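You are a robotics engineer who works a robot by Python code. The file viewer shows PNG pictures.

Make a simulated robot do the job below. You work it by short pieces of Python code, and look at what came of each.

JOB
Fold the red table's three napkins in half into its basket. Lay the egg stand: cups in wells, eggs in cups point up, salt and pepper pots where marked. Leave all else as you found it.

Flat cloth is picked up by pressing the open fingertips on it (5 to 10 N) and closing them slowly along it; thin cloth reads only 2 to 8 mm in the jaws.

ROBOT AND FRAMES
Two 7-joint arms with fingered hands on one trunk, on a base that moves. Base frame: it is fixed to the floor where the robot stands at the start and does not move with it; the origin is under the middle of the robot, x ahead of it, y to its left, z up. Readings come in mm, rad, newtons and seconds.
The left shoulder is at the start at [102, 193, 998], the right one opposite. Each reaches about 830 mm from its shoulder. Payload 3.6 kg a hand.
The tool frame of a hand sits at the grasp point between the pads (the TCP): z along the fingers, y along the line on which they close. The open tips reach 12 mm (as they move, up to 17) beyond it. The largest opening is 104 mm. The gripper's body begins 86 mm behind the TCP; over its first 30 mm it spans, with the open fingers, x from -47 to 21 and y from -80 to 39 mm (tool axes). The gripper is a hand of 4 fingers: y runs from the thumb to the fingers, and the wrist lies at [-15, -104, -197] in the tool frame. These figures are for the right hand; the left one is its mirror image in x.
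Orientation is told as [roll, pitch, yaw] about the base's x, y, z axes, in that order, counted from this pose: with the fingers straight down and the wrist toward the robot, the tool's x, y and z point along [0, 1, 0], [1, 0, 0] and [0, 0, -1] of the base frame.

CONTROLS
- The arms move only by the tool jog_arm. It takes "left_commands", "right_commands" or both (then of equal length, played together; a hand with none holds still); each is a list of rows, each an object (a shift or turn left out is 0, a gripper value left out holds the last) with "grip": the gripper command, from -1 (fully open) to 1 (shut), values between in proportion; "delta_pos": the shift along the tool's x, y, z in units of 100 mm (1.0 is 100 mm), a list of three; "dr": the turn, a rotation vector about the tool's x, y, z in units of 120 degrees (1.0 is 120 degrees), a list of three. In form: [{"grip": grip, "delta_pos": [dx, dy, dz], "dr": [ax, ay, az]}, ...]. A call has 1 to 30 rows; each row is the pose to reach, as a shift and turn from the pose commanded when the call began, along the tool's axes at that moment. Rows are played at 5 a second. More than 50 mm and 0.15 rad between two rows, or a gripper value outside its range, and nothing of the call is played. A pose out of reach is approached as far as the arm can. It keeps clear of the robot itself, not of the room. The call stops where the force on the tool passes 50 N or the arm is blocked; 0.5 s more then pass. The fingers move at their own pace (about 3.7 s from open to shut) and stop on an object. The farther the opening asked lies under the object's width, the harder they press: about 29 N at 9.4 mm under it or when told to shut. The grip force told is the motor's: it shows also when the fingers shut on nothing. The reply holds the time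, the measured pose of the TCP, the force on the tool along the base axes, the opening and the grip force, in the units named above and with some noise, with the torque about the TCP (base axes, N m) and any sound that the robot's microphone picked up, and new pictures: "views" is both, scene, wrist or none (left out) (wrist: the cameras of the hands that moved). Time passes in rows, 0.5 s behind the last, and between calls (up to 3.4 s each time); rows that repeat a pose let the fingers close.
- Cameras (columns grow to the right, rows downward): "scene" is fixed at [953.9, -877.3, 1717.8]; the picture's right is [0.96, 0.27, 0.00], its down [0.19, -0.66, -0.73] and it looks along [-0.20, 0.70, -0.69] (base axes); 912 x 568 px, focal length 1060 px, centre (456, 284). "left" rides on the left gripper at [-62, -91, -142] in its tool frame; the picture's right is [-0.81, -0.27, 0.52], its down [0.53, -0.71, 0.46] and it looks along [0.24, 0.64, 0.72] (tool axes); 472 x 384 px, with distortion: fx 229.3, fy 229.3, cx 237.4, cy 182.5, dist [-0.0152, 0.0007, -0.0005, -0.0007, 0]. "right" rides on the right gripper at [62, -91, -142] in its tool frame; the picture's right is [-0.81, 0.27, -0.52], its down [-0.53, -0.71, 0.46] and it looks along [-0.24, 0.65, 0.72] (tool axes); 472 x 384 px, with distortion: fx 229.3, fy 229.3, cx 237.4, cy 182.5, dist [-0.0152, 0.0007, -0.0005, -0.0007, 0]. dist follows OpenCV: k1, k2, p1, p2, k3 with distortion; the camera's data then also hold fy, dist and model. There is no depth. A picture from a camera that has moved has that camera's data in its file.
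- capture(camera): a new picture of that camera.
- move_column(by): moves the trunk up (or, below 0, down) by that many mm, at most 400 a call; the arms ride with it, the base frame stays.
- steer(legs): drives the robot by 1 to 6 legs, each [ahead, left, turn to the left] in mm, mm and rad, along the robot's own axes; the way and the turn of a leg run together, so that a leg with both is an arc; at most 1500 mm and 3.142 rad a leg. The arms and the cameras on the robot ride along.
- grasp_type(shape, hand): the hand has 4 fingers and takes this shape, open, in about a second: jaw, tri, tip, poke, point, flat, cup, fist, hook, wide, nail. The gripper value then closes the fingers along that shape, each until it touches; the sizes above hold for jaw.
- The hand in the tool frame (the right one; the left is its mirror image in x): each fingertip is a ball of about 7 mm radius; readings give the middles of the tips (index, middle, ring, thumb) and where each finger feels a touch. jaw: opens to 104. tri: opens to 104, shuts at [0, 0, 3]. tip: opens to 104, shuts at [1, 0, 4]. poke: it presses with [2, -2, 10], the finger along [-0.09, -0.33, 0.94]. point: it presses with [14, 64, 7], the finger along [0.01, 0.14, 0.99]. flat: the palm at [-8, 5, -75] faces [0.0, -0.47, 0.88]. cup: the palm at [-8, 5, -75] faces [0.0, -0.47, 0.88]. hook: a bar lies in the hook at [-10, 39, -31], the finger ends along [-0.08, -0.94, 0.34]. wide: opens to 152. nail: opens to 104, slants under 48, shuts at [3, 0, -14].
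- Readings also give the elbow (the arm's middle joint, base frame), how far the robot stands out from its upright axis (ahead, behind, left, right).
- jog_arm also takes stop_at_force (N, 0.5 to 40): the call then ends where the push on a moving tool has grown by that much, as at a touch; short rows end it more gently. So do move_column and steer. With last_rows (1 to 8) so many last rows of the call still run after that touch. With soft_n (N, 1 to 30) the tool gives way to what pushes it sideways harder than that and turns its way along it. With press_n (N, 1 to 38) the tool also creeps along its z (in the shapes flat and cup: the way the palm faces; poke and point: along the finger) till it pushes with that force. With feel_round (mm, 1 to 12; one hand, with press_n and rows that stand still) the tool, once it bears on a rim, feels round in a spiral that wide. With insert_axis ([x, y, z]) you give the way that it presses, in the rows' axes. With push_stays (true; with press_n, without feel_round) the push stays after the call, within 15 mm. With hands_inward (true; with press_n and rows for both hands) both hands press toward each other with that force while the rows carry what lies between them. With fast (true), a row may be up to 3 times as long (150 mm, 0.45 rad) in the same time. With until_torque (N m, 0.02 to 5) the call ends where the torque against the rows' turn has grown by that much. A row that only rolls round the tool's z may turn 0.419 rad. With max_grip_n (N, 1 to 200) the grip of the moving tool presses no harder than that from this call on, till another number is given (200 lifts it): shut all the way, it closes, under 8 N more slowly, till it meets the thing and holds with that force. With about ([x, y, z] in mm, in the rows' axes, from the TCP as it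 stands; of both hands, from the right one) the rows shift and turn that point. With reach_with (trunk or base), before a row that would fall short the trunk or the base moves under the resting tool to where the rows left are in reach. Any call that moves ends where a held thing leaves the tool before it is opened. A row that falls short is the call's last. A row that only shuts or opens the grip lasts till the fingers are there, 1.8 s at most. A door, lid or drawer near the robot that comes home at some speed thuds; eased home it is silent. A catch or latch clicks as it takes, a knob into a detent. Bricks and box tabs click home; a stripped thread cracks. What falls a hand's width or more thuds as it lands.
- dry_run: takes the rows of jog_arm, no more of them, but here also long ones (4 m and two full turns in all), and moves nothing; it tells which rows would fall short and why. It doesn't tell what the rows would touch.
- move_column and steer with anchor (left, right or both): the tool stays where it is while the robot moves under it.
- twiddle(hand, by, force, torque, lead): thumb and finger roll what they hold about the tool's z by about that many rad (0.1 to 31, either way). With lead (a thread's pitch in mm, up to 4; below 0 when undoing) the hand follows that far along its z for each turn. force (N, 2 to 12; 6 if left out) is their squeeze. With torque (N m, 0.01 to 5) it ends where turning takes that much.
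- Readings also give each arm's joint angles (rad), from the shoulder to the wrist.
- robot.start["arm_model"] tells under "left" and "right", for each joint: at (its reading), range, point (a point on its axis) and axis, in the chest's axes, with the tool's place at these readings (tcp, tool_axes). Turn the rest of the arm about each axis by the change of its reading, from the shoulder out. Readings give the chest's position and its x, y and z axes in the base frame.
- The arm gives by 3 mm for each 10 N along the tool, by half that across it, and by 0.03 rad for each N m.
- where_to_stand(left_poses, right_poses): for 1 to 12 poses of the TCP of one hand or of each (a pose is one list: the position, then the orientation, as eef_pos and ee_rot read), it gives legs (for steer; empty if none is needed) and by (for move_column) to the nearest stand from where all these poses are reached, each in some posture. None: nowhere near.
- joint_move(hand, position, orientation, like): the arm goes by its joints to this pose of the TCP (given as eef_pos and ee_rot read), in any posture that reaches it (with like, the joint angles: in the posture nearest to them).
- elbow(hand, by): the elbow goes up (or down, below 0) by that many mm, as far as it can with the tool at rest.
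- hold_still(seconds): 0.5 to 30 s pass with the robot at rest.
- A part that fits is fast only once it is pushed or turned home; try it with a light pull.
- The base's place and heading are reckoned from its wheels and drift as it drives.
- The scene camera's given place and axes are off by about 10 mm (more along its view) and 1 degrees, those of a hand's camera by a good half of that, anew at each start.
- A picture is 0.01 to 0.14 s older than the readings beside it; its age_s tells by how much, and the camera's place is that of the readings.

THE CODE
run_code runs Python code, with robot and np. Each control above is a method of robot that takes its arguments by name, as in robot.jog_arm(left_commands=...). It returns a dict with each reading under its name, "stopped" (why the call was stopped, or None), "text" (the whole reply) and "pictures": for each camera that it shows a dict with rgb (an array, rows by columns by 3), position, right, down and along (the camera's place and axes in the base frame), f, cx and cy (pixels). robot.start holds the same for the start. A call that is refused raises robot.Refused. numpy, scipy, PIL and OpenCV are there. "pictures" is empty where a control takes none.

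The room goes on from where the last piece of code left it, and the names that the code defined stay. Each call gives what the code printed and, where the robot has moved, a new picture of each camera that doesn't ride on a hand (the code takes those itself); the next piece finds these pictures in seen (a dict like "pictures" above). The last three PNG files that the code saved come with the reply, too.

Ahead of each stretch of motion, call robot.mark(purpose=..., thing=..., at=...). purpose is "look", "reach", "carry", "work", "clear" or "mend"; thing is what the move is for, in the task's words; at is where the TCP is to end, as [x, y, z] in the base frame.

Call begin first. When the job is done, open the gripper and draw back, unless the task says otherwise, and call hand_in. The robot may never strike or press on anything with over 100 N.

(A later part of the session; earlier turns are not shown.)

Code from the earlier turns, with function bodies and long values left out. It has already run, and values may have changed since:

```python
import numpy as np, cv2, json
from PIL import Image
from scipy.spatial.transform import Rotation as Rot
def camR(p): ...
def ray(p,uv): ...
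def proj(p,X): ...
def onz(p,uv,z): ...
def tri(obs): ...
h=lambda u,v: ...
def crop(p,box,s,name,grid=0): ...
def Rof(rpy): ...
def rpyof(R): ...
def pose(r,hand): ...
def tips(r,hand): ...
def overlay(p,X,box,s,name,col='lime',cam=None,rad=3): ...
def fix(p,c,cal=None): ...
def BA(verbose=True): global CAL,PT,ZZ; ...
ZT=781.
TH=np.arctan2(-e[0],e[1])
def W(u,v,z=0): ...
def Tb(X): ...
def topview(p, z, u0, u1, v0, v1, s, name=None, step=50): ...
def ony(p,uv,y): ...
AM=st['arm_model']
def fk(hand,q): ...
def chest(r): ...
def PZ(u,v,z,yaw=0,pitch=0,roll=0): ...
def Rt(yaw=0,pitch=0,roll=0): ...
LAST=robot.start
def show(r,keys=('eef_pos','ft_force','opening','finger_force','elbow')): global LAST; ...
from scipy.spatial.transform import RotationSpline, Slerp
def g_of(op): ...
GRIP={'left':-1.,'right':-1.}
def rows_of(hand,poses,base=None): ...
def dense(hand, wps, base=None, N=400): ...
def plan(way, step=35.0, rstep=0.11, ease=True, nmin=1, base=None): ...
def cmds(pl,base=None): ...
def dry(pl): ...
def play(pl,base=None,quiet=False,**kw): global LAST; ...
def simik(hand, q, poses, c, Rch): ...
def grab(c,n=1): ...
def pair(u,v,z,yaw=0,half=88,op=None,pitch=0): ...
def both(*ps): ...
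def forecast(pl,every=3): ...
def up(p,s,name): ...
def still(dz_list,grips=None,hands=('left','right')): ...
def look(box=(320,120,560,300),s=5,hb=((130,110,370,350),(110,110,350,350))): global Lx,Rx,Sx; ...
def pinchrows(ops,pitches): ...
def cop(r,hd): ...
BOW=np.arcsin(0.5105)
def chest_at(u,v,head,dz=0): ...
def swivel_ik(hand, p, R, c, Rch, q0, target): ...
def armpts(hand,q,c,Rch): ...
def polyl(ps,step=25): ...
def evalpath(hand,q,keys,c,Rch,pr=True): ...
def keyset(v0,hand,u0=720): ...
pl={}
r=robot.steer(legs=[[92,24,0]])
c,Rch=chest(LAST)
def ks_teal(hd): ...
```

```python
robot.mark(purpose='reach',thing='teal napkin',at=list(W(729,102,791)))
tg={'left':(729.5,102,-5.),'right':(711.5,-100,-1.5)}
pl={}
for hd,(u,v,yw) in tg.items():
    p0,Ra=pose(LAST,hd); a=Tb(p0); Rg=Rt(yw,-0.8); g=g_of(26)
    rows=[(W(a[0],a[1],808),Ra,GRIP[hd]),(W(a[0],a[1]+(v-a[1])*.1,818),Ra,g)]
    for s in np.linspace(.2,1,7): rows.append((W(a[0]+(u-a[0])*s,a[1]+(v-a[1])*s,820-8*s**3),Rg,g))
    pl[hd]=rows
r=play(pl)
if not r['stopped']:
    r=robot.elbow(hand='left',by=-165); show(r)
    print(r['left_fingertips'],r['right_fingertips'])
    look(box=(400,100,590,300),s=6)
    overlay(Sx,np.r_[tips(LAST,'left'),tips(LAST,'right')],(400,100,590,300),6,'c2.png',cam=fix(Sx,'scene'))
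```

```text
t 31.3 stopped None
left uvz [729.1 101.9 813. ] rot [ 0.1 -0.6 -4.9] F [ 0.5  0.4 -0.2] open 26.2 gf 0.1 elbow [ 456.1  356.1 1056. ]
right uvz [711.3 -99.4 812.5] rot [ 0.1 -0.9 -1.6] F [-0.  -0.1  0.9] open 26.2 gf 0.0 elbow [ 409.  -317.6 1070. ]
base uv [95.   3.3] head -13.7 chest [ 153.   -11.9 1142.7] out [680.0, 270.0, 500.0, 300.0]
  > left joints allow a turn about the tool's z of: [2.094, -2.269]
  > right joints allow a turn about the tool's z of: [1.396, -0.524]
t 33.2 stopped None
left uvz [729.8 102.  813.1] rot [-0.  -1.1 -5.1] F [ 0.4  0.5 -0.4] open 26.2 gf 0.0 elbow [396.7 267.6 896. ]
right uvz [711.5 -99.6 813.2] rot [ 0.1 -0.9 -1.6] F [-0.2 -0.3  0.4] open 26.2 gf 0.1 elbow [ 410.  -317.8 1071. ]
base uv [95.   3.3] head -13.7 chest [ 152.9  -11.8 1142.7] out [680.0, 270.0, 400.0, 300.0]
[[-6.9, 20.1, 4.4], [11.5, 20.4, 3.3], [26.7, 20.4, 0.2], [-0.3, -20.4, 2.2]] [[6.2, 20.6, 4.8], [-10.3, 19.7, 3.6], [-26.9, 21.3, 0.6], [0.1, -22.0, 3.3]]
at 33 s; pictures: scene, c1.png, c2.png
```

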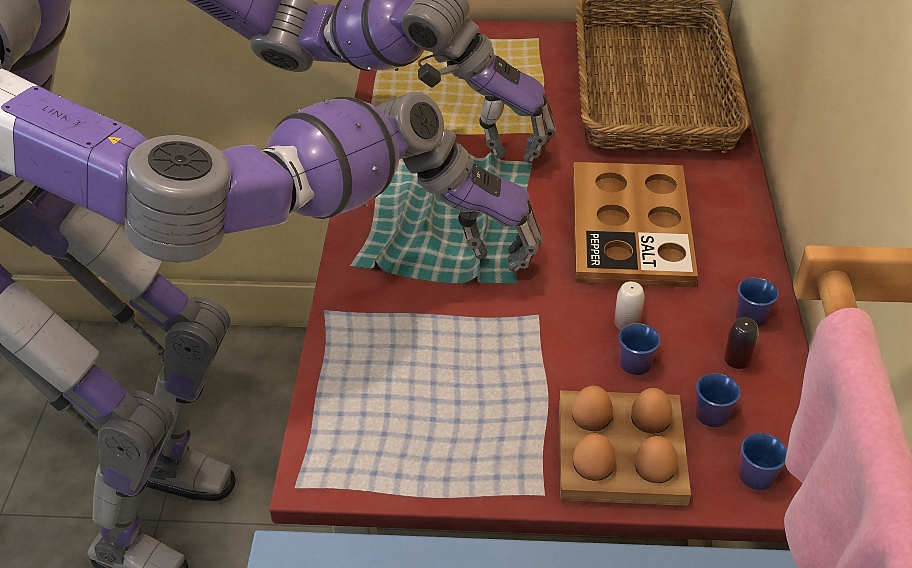

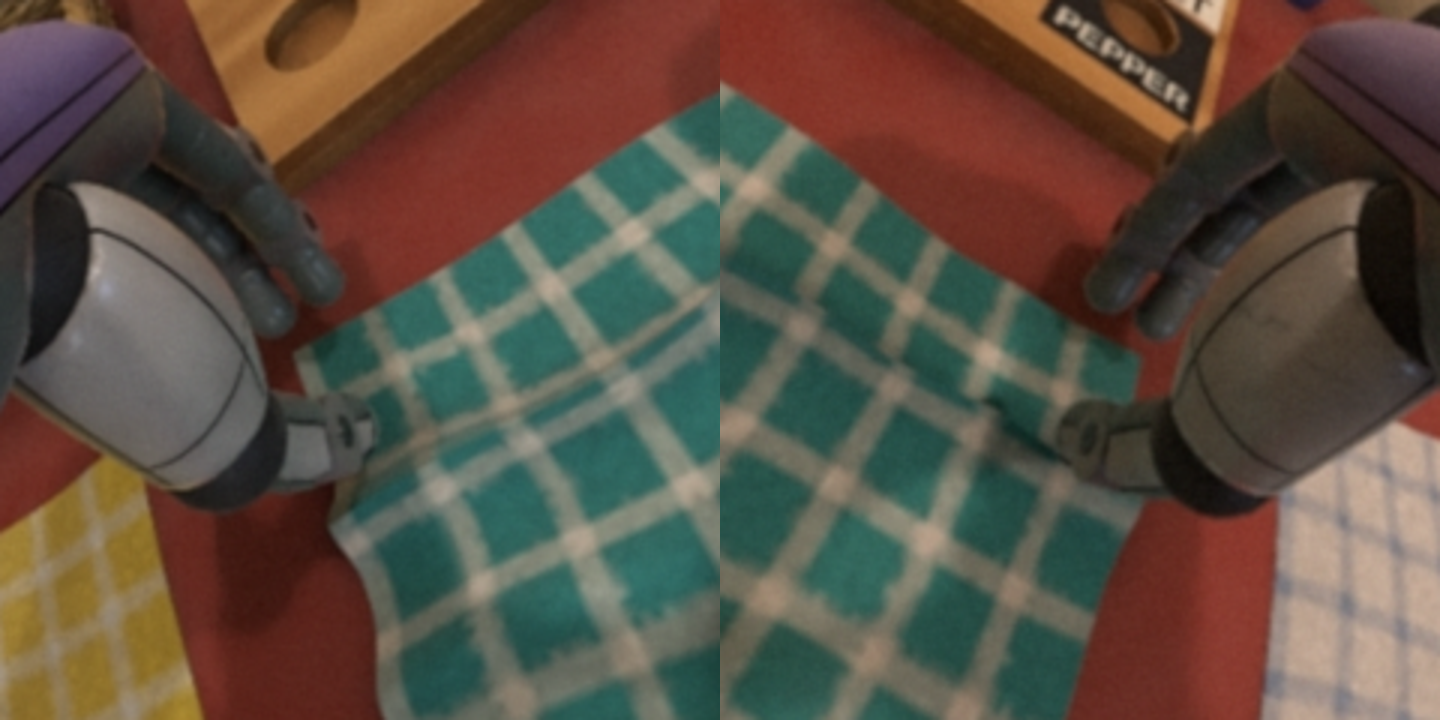

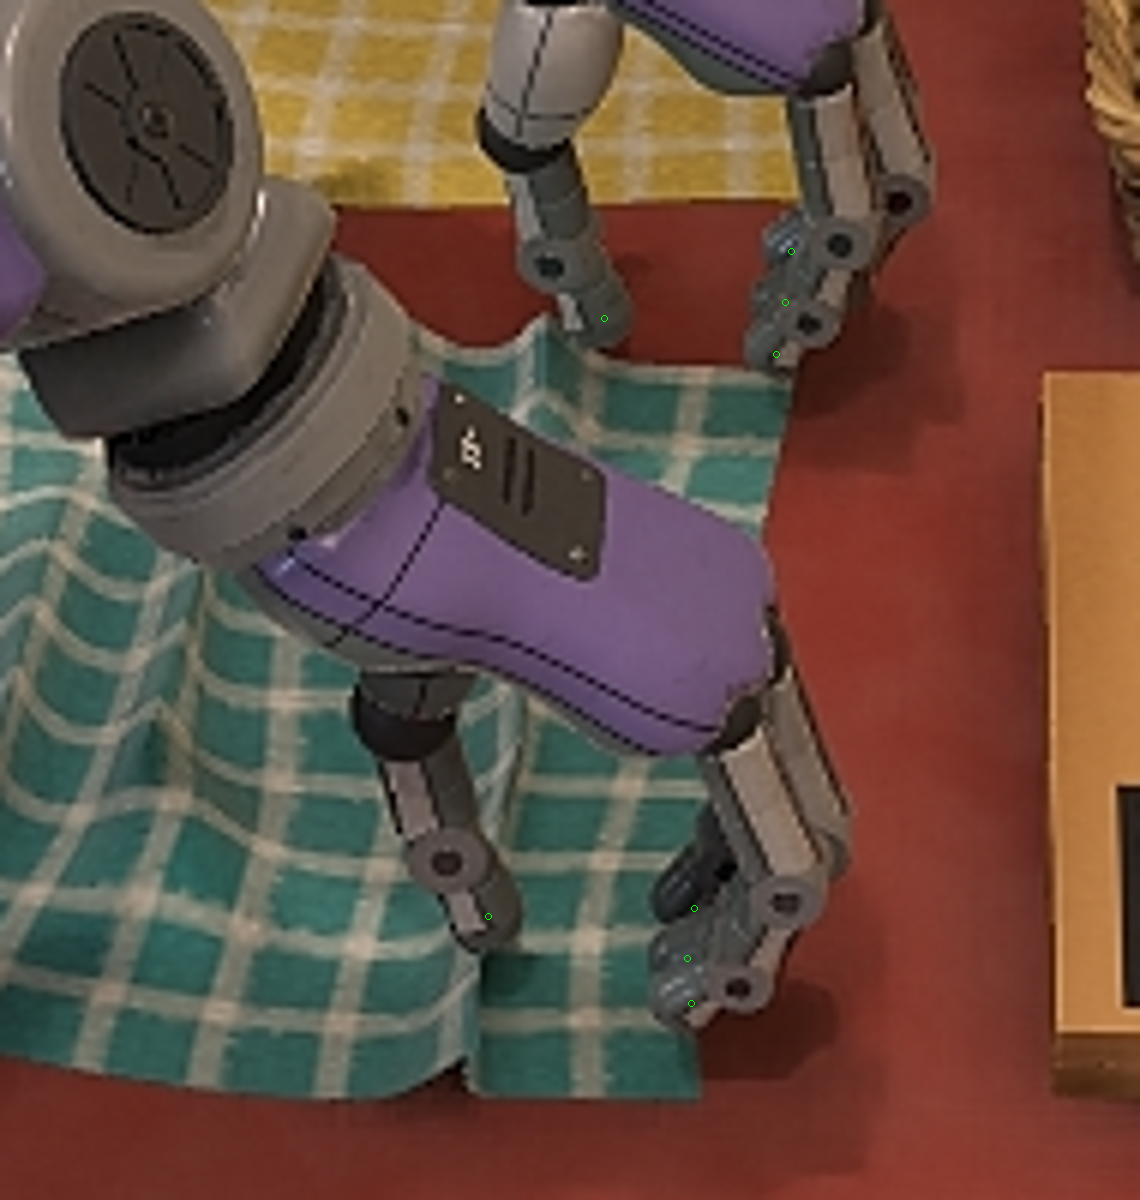

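```python
r=robot.jog_arm(left_commands=[dict(delta_pos=[0,.01,d/100]) for d in (7,12,13,13,13,13,13)],right_commands=[dict(delta_pos=[0,.015,d/100]) for d in (7,12,13,13,13,13,13)],press_n=6); show(r)
print(cop(r,'left'),cop(r,'right'),r['left_wrist_torque'],r['right_wrist_torque'])
look(box=(430,120,570,300),s=7)
```

```text
t 35.1 stopped None
left uvz [730.8 102.1 792.5] rot [ 0.1 -1.  -5.1] F [-0.7  0.5  8.1] open 24.8 gf 0.0 elbow [391.3 266.8 892. ]
right uvz [712.6 -99.7 792.8] rot [ 0.1 -0.9 -1.6] F [ 0.2 -0.7  5.6] open 26.2 gf 0.1 elbow [ 409.2 -312.5 1060. ]
base uv [95.   3.3] head -13.7 chest [ 151.9  -11.8 1142.7] out [680.0, 270.0, 400.0, 300.0]
  > left_touch: [-, -, -, [-3.5, -23.8, 11.7]]
  > left joints allow a turn about the tool's z of: [2.094, -1.396]
  > right joints allow a turn about the tool's z of: [1.222, -0.524]
-23.0 -28.3 [-0.04, 0.19, -0.02] [0.0, 0.16, 0.04]
at 35 s; pictures: scene, c1.png, c2.png
```

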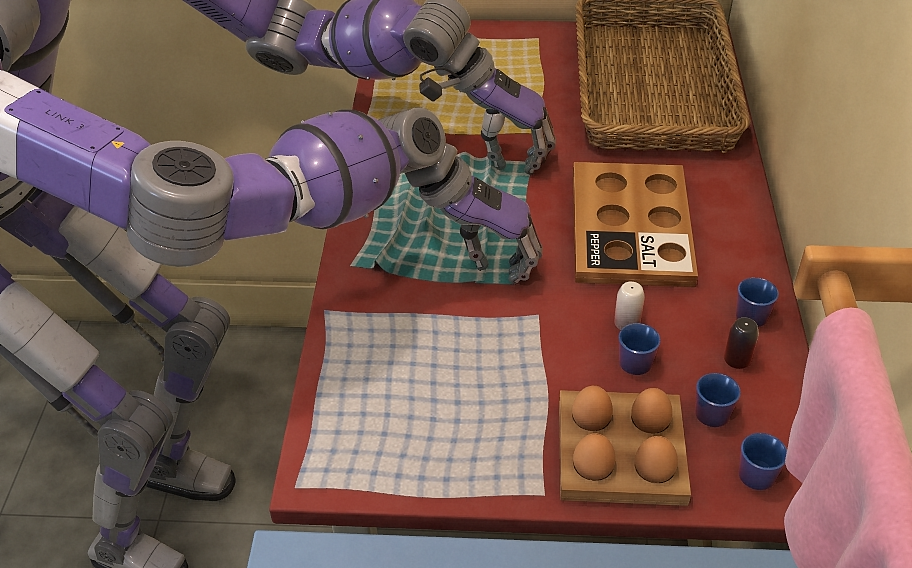

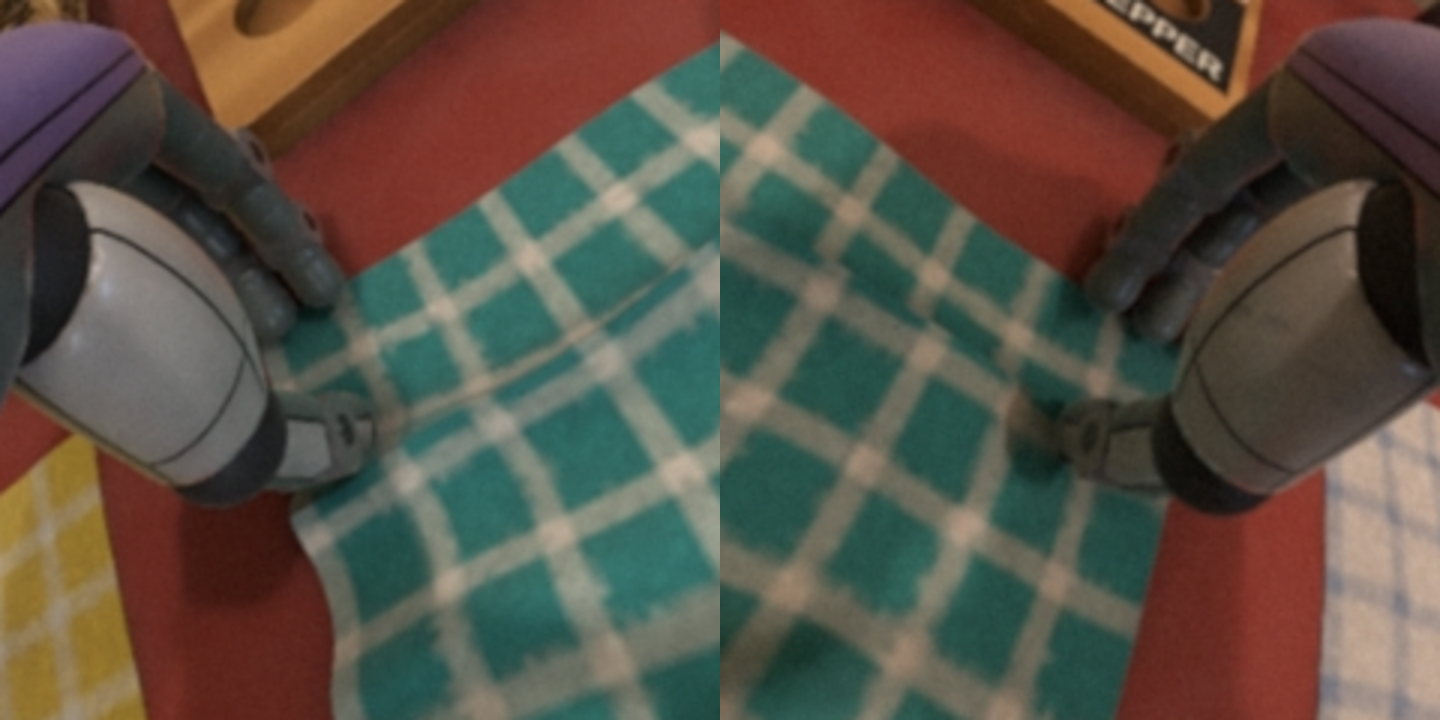

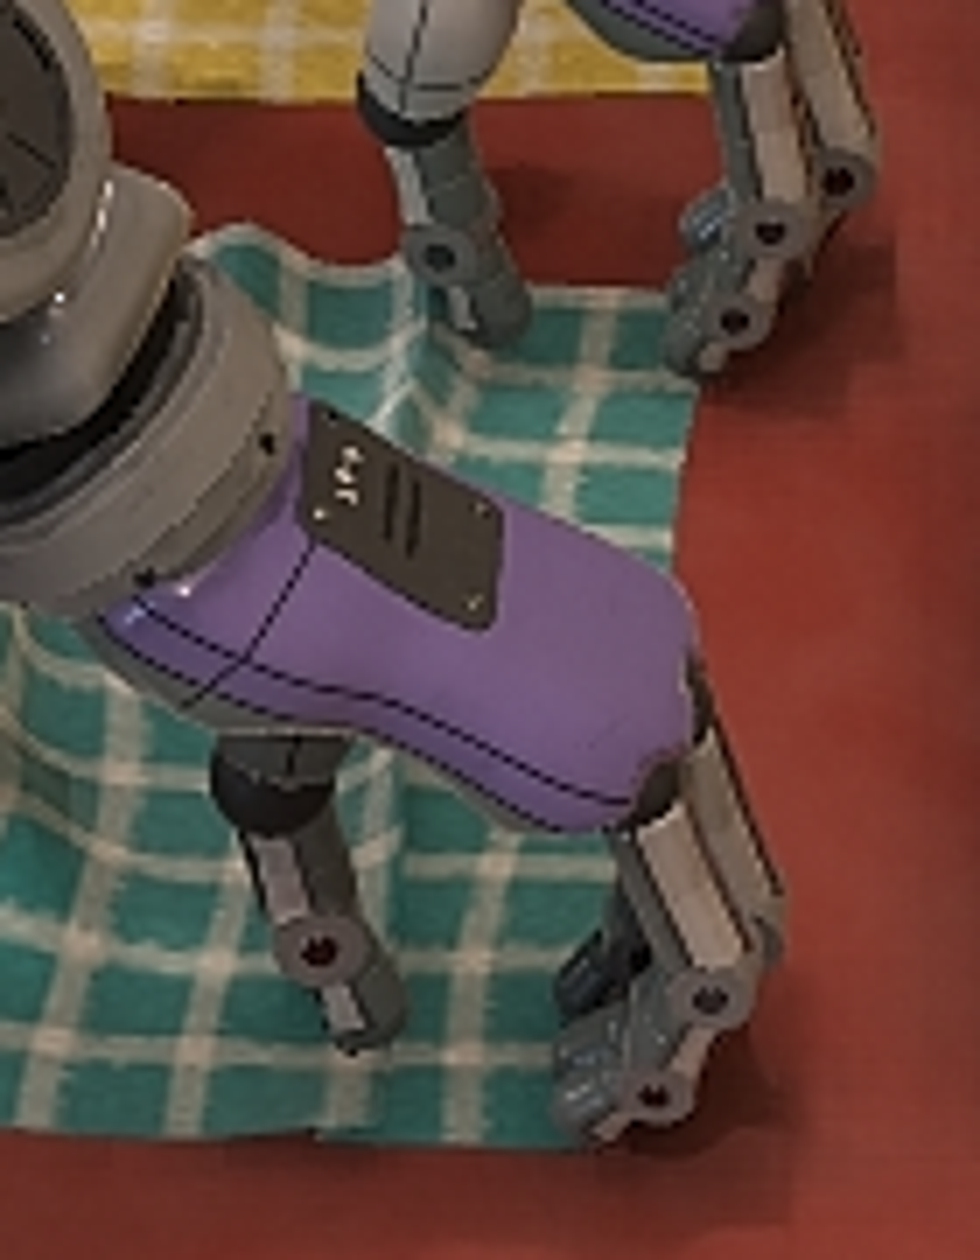

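```python
robot.mark(purpose='work',thing='teal napkin',at=list(W(731,102,792)))
rows=[dict(grip=g_of(26),delta_pos=[0,0,0],dr=[.8/120,0,0])]+[dict(grip=1.,delta_pos=[0,0,0],dr=[.8/120,0,0]) for i in range(12)]
r=robot.jog_arm(left_commands=rows,right_commands=rows,press_n=6,max_grip_n=7); GRIP.update(left=1.,right=1.); show(r)
print(cop(r,'left'),cop(r,'right'),r['left_fingertips'],r['right_fingertips'],r.get('left_mean force'),r.get('right_mean force'))
look(box=(400,120,570,300),s=7)
```

```text
t 39.2 stopped None
left uvz [730.2 101.5 791.8] rot [-0.1 -0.3 -5.1] F [-1.1 -0.7  5.9] open 0.0 gf 7.0 elbow [393.1 265.3 892. ]
right uvz [712.2 -99.3 791.9] rot [ 0.1  0.1 -1.5] F [-3.  -0.1  6. ] open 0.0 gf 6.8 elbow [ 409.9 -309.6 1060. ]
base uv [95.   3.3] head -13.7 chest [ 151.8  -11.8 1142.7] out [670.0, 270.0, 400.0, 300.0]
  > left joints allow a turn about the tool's z of: [1.92, -1.396]
  > right joints allow a turn about the tool's z of: [1.222, -0.524]
-5.4 -12.4 [[-6.1, 2.9, 4.6], [11.9, -0.9, 3.7], [27.8, 0.2, 0.1], [0.8, -4.6, 2.8]] [[5.8, 0.0, 2.9], [-11.3, -3.0, 3.1], [-28.3, 0.0, 0.1], [0.4, -10.3, 2.6]] [-0.21, -0.42, 6.05] [-2.5, -0.73, 5.46]
at 39 s; pictures: scene, c1.png, c2.png
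```

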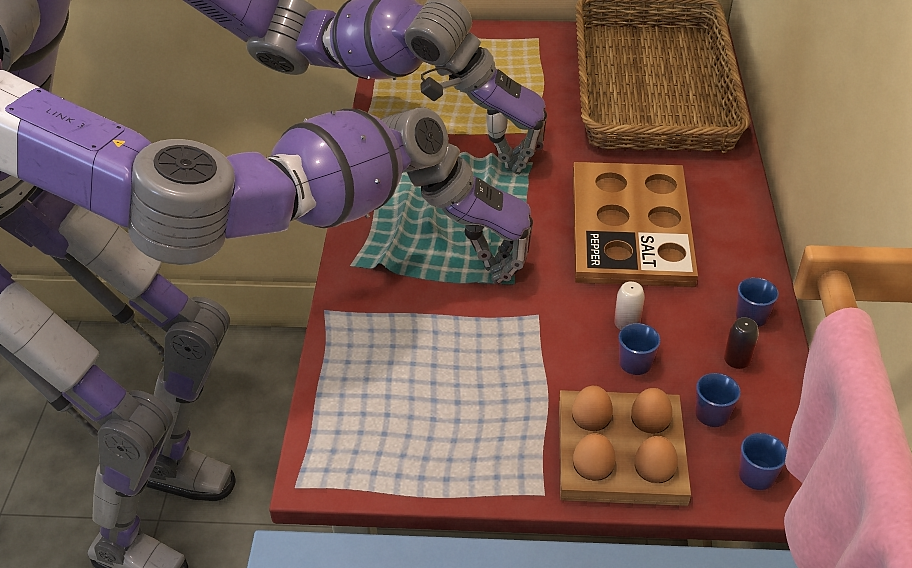

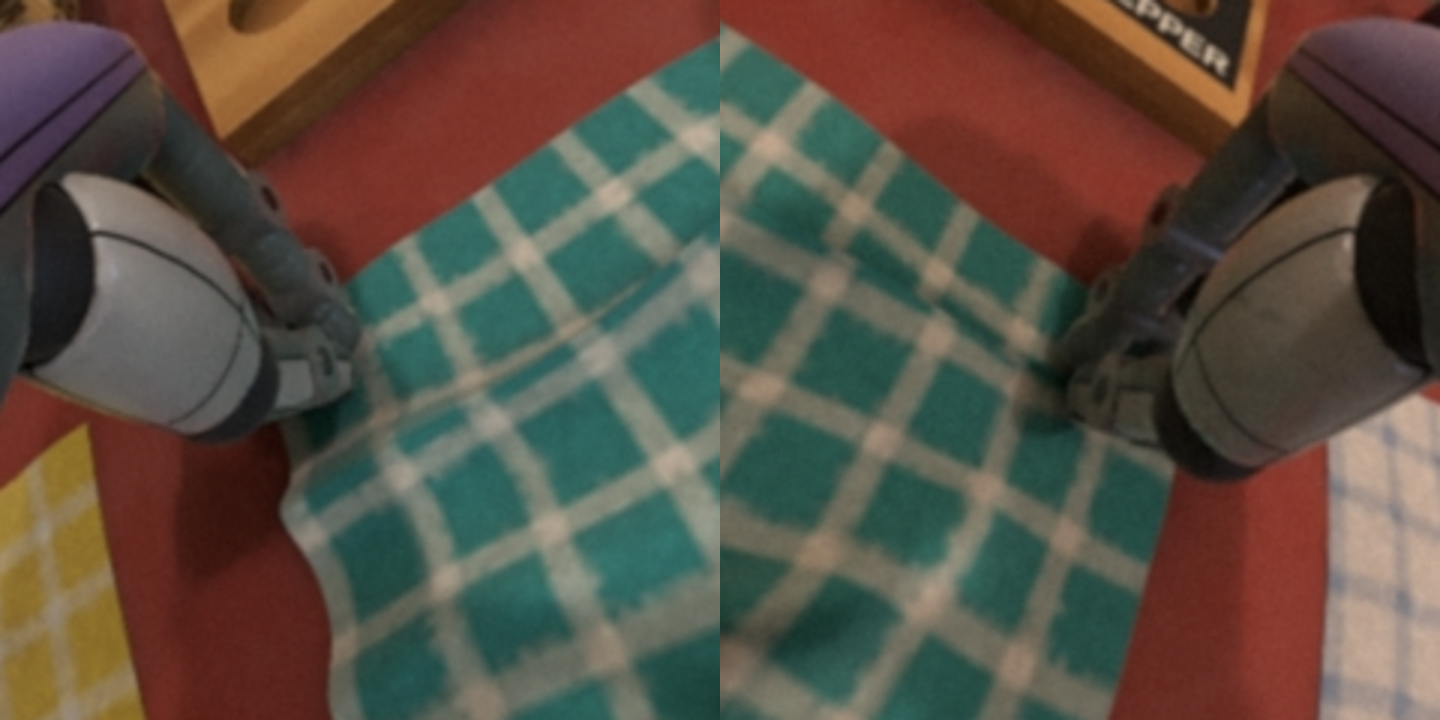

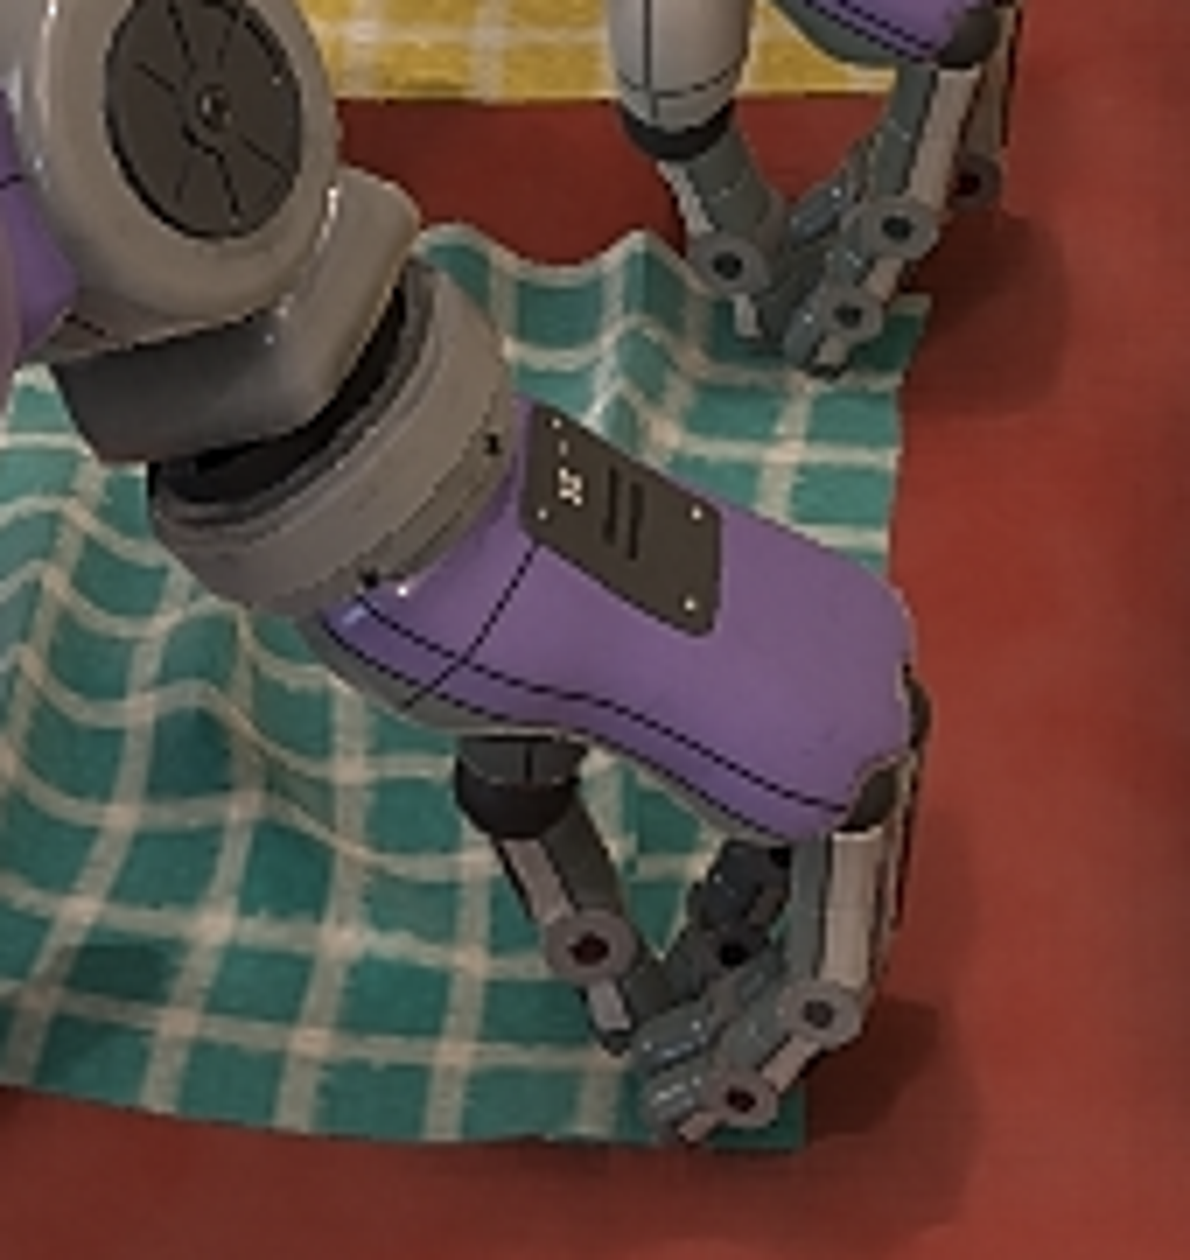

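```python
robot.mark(purpose='carry',thing='teal napkin',at=list(W(730,102,817)))
r=robot.jog_arm(**still([-7,-15,-22,-27])); show(r)
print(r['left_fingertips'],r['right_fingertips'])
look(box=(400,110,570,300),s=7)
```

```text
t 40.5 stopped None
left uvz [730.9 101.8 816. ] rot [-0.  -0.2 -5.1] F [ 0.1 -0.  -0.3] open 0.0 gf 3.2 elbow [401.3 265.4 899. ]
right uvz [ 713.1 -100.1  815.6] rot [ 0.   0.1 -1.6] F [ 0.  -0.3  0.4] open 0.0 gf 2.8 elbow [ 410.7 -314.9 1073. ]
base uv [95.   3.3] head -13.7 chest [ 153.   -11.8 1142.6] out [670.0, 270.0, 400.0, 300.0]
  > left joints allow a turn about the tool's z of: [2.094, -1.222]
  > right joints allow a turn about the tool's z of: [1.222, -0.524]
[[-7.3, 4.6, 3.4], [10.3, 2.2, 4.0], [26.9, 4.8, 0.6], [0.8, -4.6, 2.8]] [[5.0, 2.1, 4.6], [-10.6, 0.7, 2.9], [-28.0, 4.3, 0.3], [0.2, -8.2, 3.7]]
at 42 s; pictures: scene, c1.png, c2.png
```

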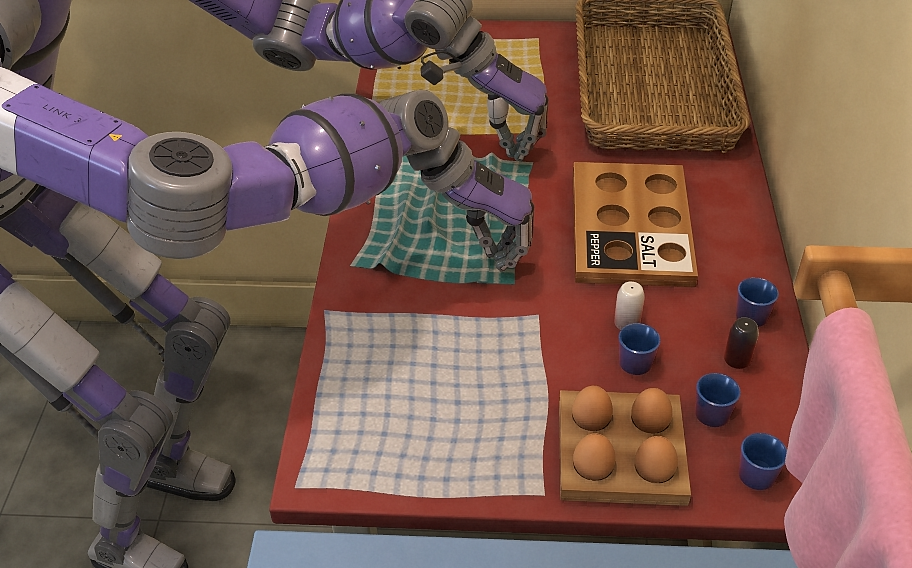

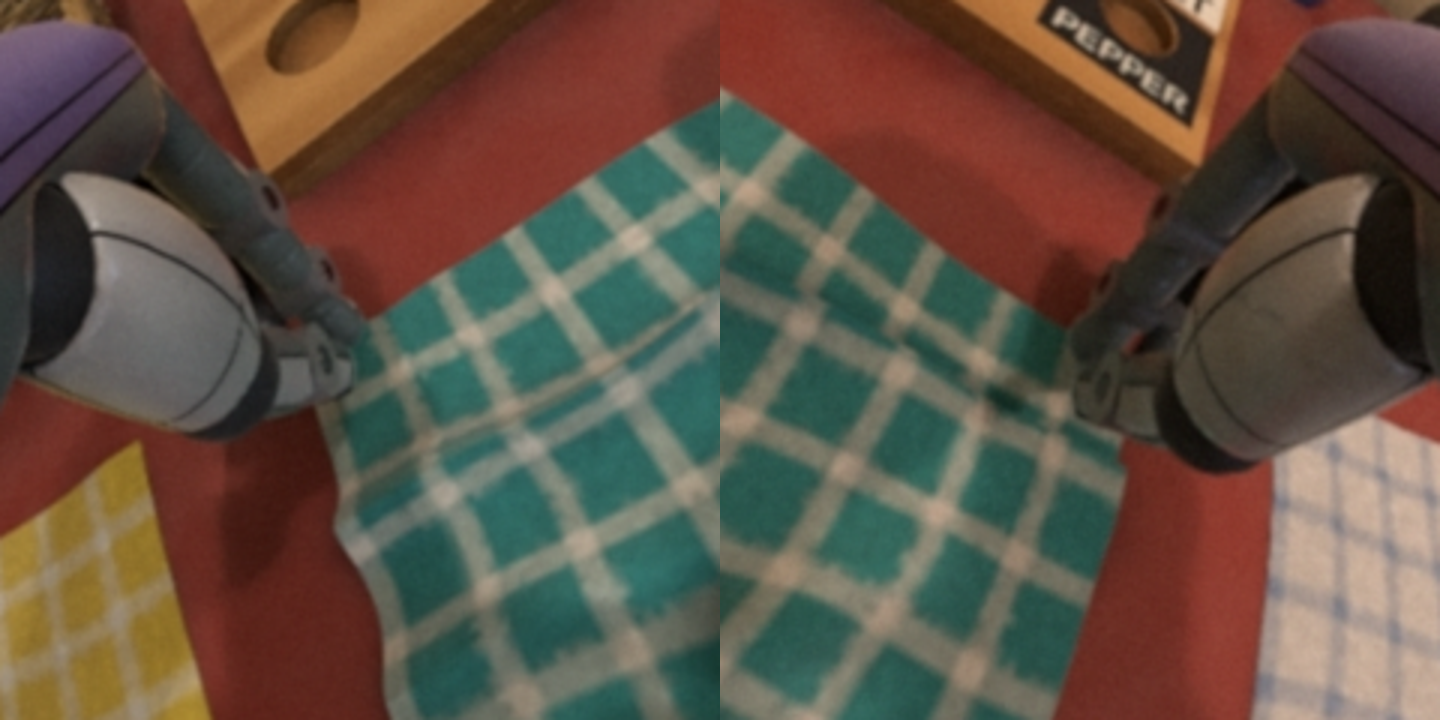

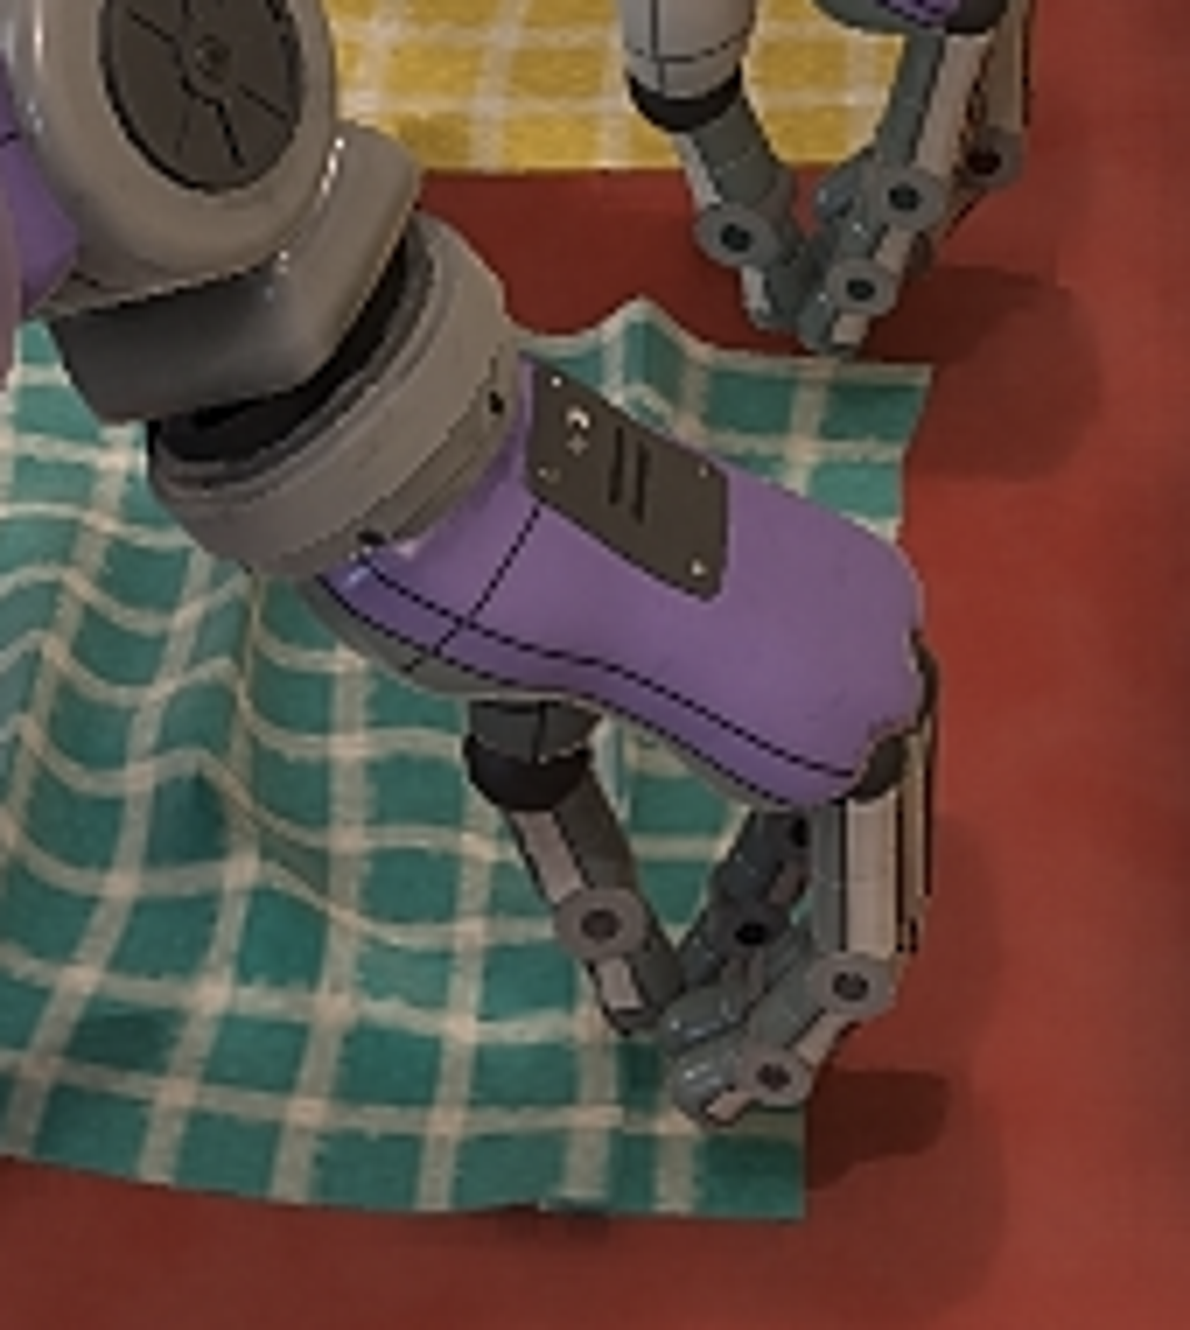

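```python
Sx=grab('scene',4);Lx=grab('left',4);Rx=grab('right',4)
topview(fix(Sx,'scene'),ZT+2,500,780,-150,170,4,'c1.png',step=20)
topview(fix(Lx,'left'),ZT+2,500,780,-150,170,4,'c2.png',step=20)
topview(fix(Rx,'right'),ZT+2,500,780,-150,170,4,'c3.png',step=20)
```

```text
at 42 s; pictures: c1.png, c2.png, c3.png
```

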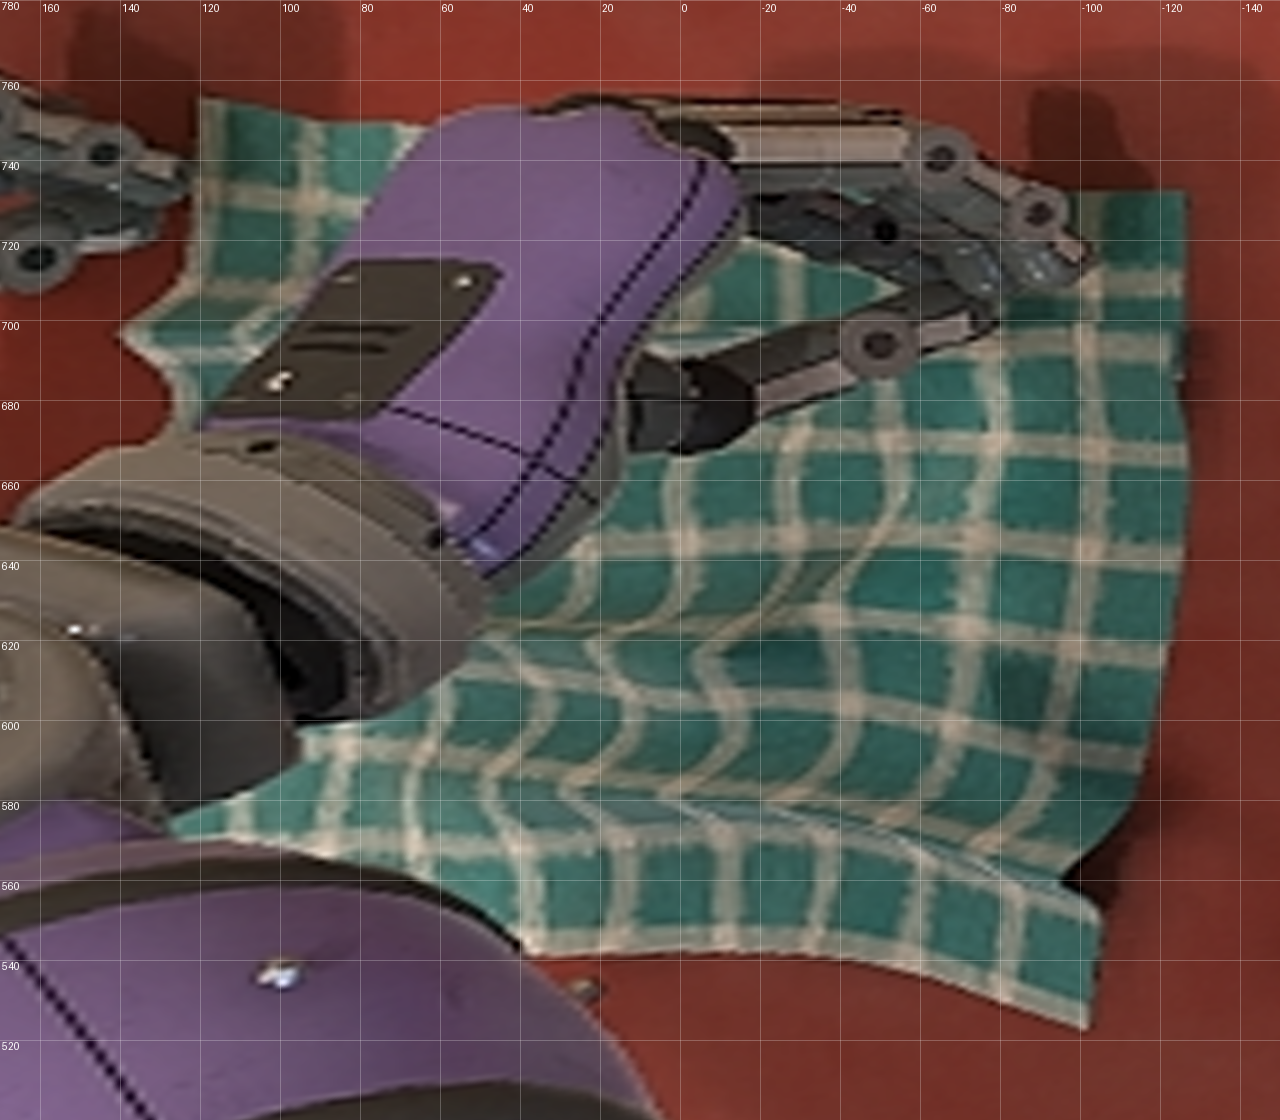

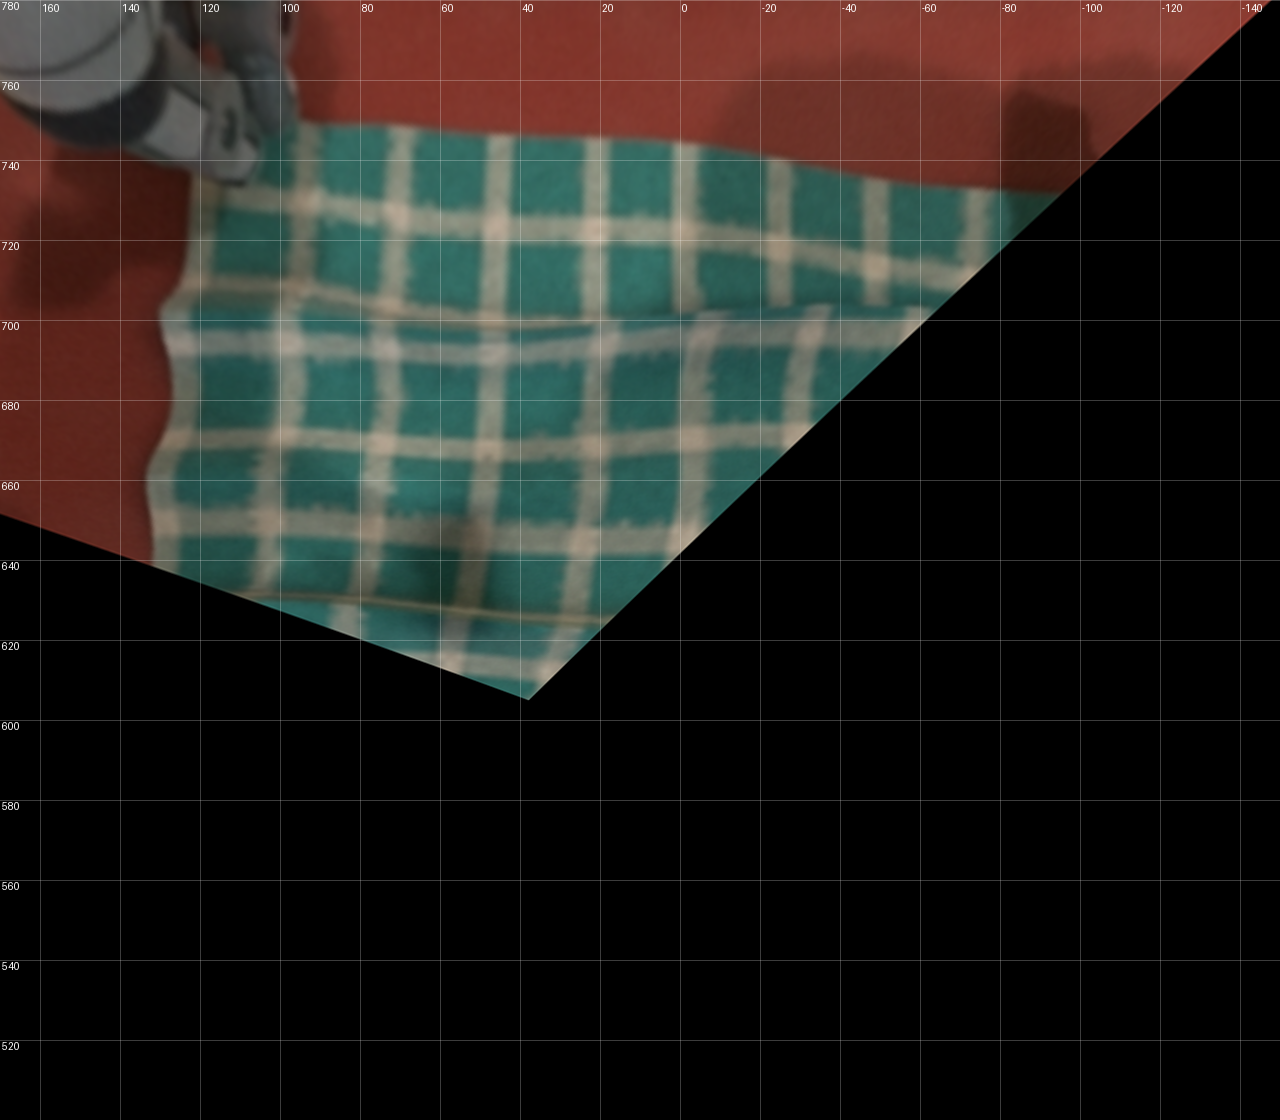

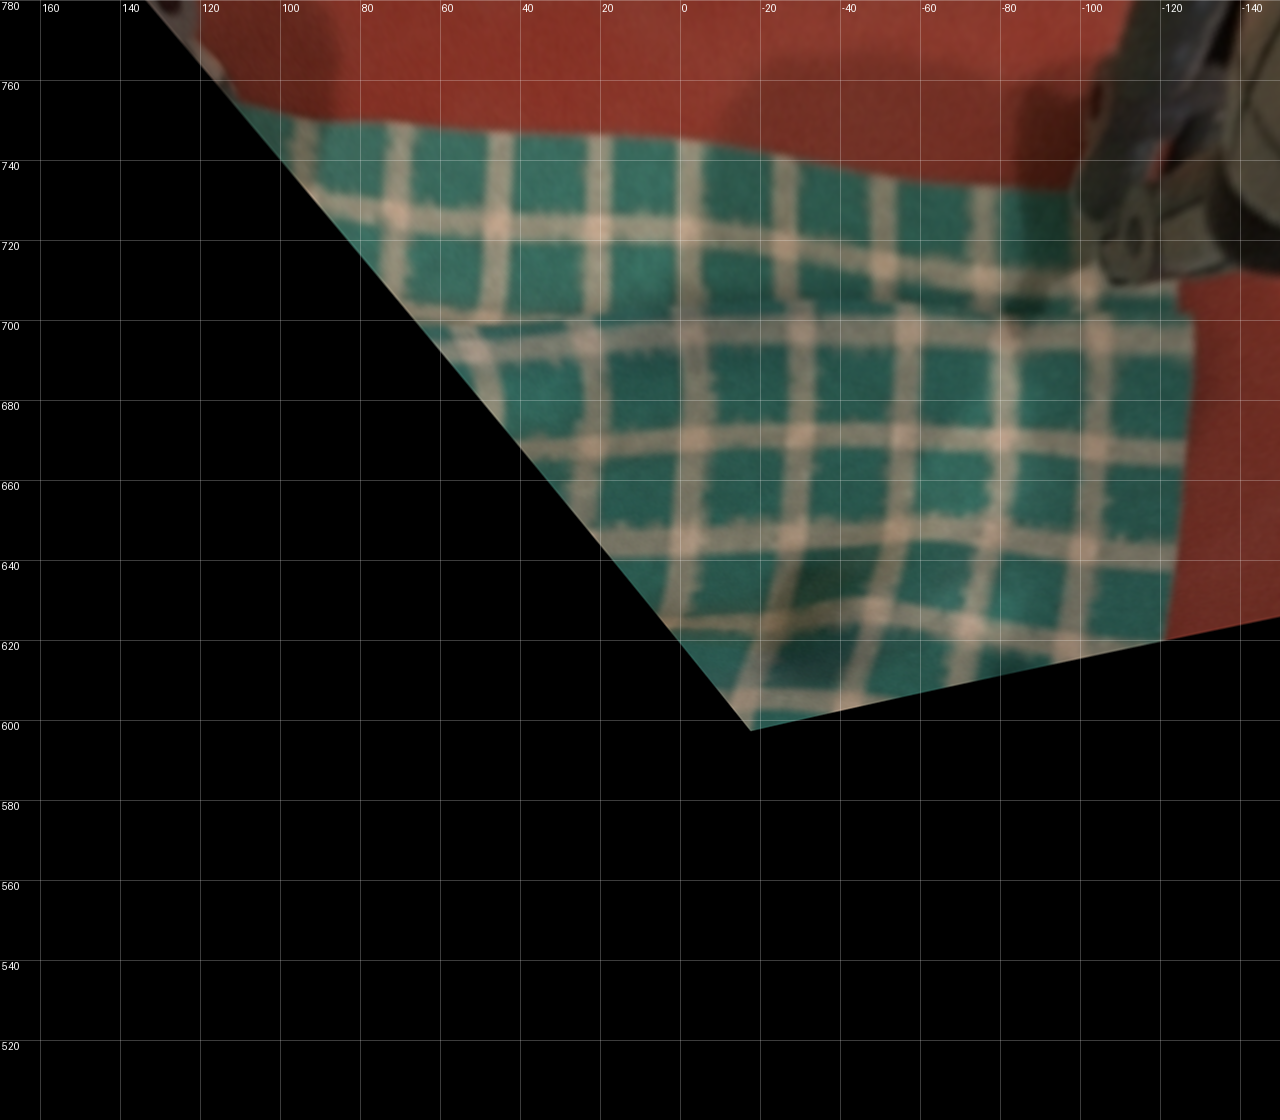

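```python
robot.mark(purpose='mend',thing='teal napkin',at=list(W(644,98,791)))
tg={'left':(644,98,-2.,62),'right':(641,-88,-2.,72)}
pl={}
for hd,(u,v,yw,op) in tg.items():
    p0,Ra=pose(LAST,hd); a=Tb(p0); Rg=Rt(yw,-0.4); g=g_of(op); rows=[]
    zs=[822,826,828,828,828,828,828,827,825,822,818,813,808]
    for i,z in enumerate(zs):
        s=min(1,(i+1)/11); s=s*s*(3-2*s)
        rows.append((W(a[0]+(u-a[0])*s,a[1]+(v-a[1])*s,z),Rg,g))
    pl[hd]=rows
r=play(pl)
if not r['stopped']:
    r=robot.jog_arm(**still([6,10,11,11,11,11,11]),press_n=8); show(r)
    print(cop(r,'left'),cop(r,'right'),r['left_wrist_torque'],r['right_wrist_torque'])
look(box=(350,120,560,300),s=6)
```

```text
t 44.9 stopped None
left uvz [644.3  98.5 808.1] rot [-0.  -0.2 -2. ] F [ 0.4  0.1 -0.4] open 61.3 gf 0.1 elbow [345.6 286.  872. ]
right uvz [641.1 -87.7 807.8] rot [ 0.1 -0.4 -2. ] F [ 0.  -0.7  1. ] open 72.1 gf 0.1 elbow [ 396.1 -345.4 1066. ]
base uv [95.   3.3] head -13.7 chest [ 153.   -11.8 1142.6] out [630.0, 270.0, 410.0, 330.0]
  > left joints allow a turn about the tool's z of: [3.84, -1.047]
  > right joints allow a turn about the tool's z of: [1.92, -0.698]
t 46.5 stopped None
left uvz [644.   98.2 791.6] rot [-0.  -0.4 -2. ] F [-0.9  1.1  7.6] open 62.4 gf 0.0 elbow [337.6 286.9 868. ]
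right uvz [641.5 -87.8 791.9] rot [-0.  -0.7 -2. ] F [-0.7 -1.8  8.6] open 71.6 gf 0.0 elbow [ 394.9 -342.  1057. ]
base uv [95.   3.3] head -13.7 chest [ 151.6  -11.8 1142.7] out [630.0, 270.0, 400.0, 330.0]
  > left_touch: [-, -, -, [-2.1, -44.2, 12.1]]
  > left joints allow a turn about the tool's z of: [3.84, -1.047]
  > right joints allow a turn about the tool's z of: [1.92, -0.698]
3.1 -2.4 [0.02, -0.01, -0.01] [-0.04, 0.02, -0.02]
at 47 s; pictures: scene, c1.png, c2.png
```

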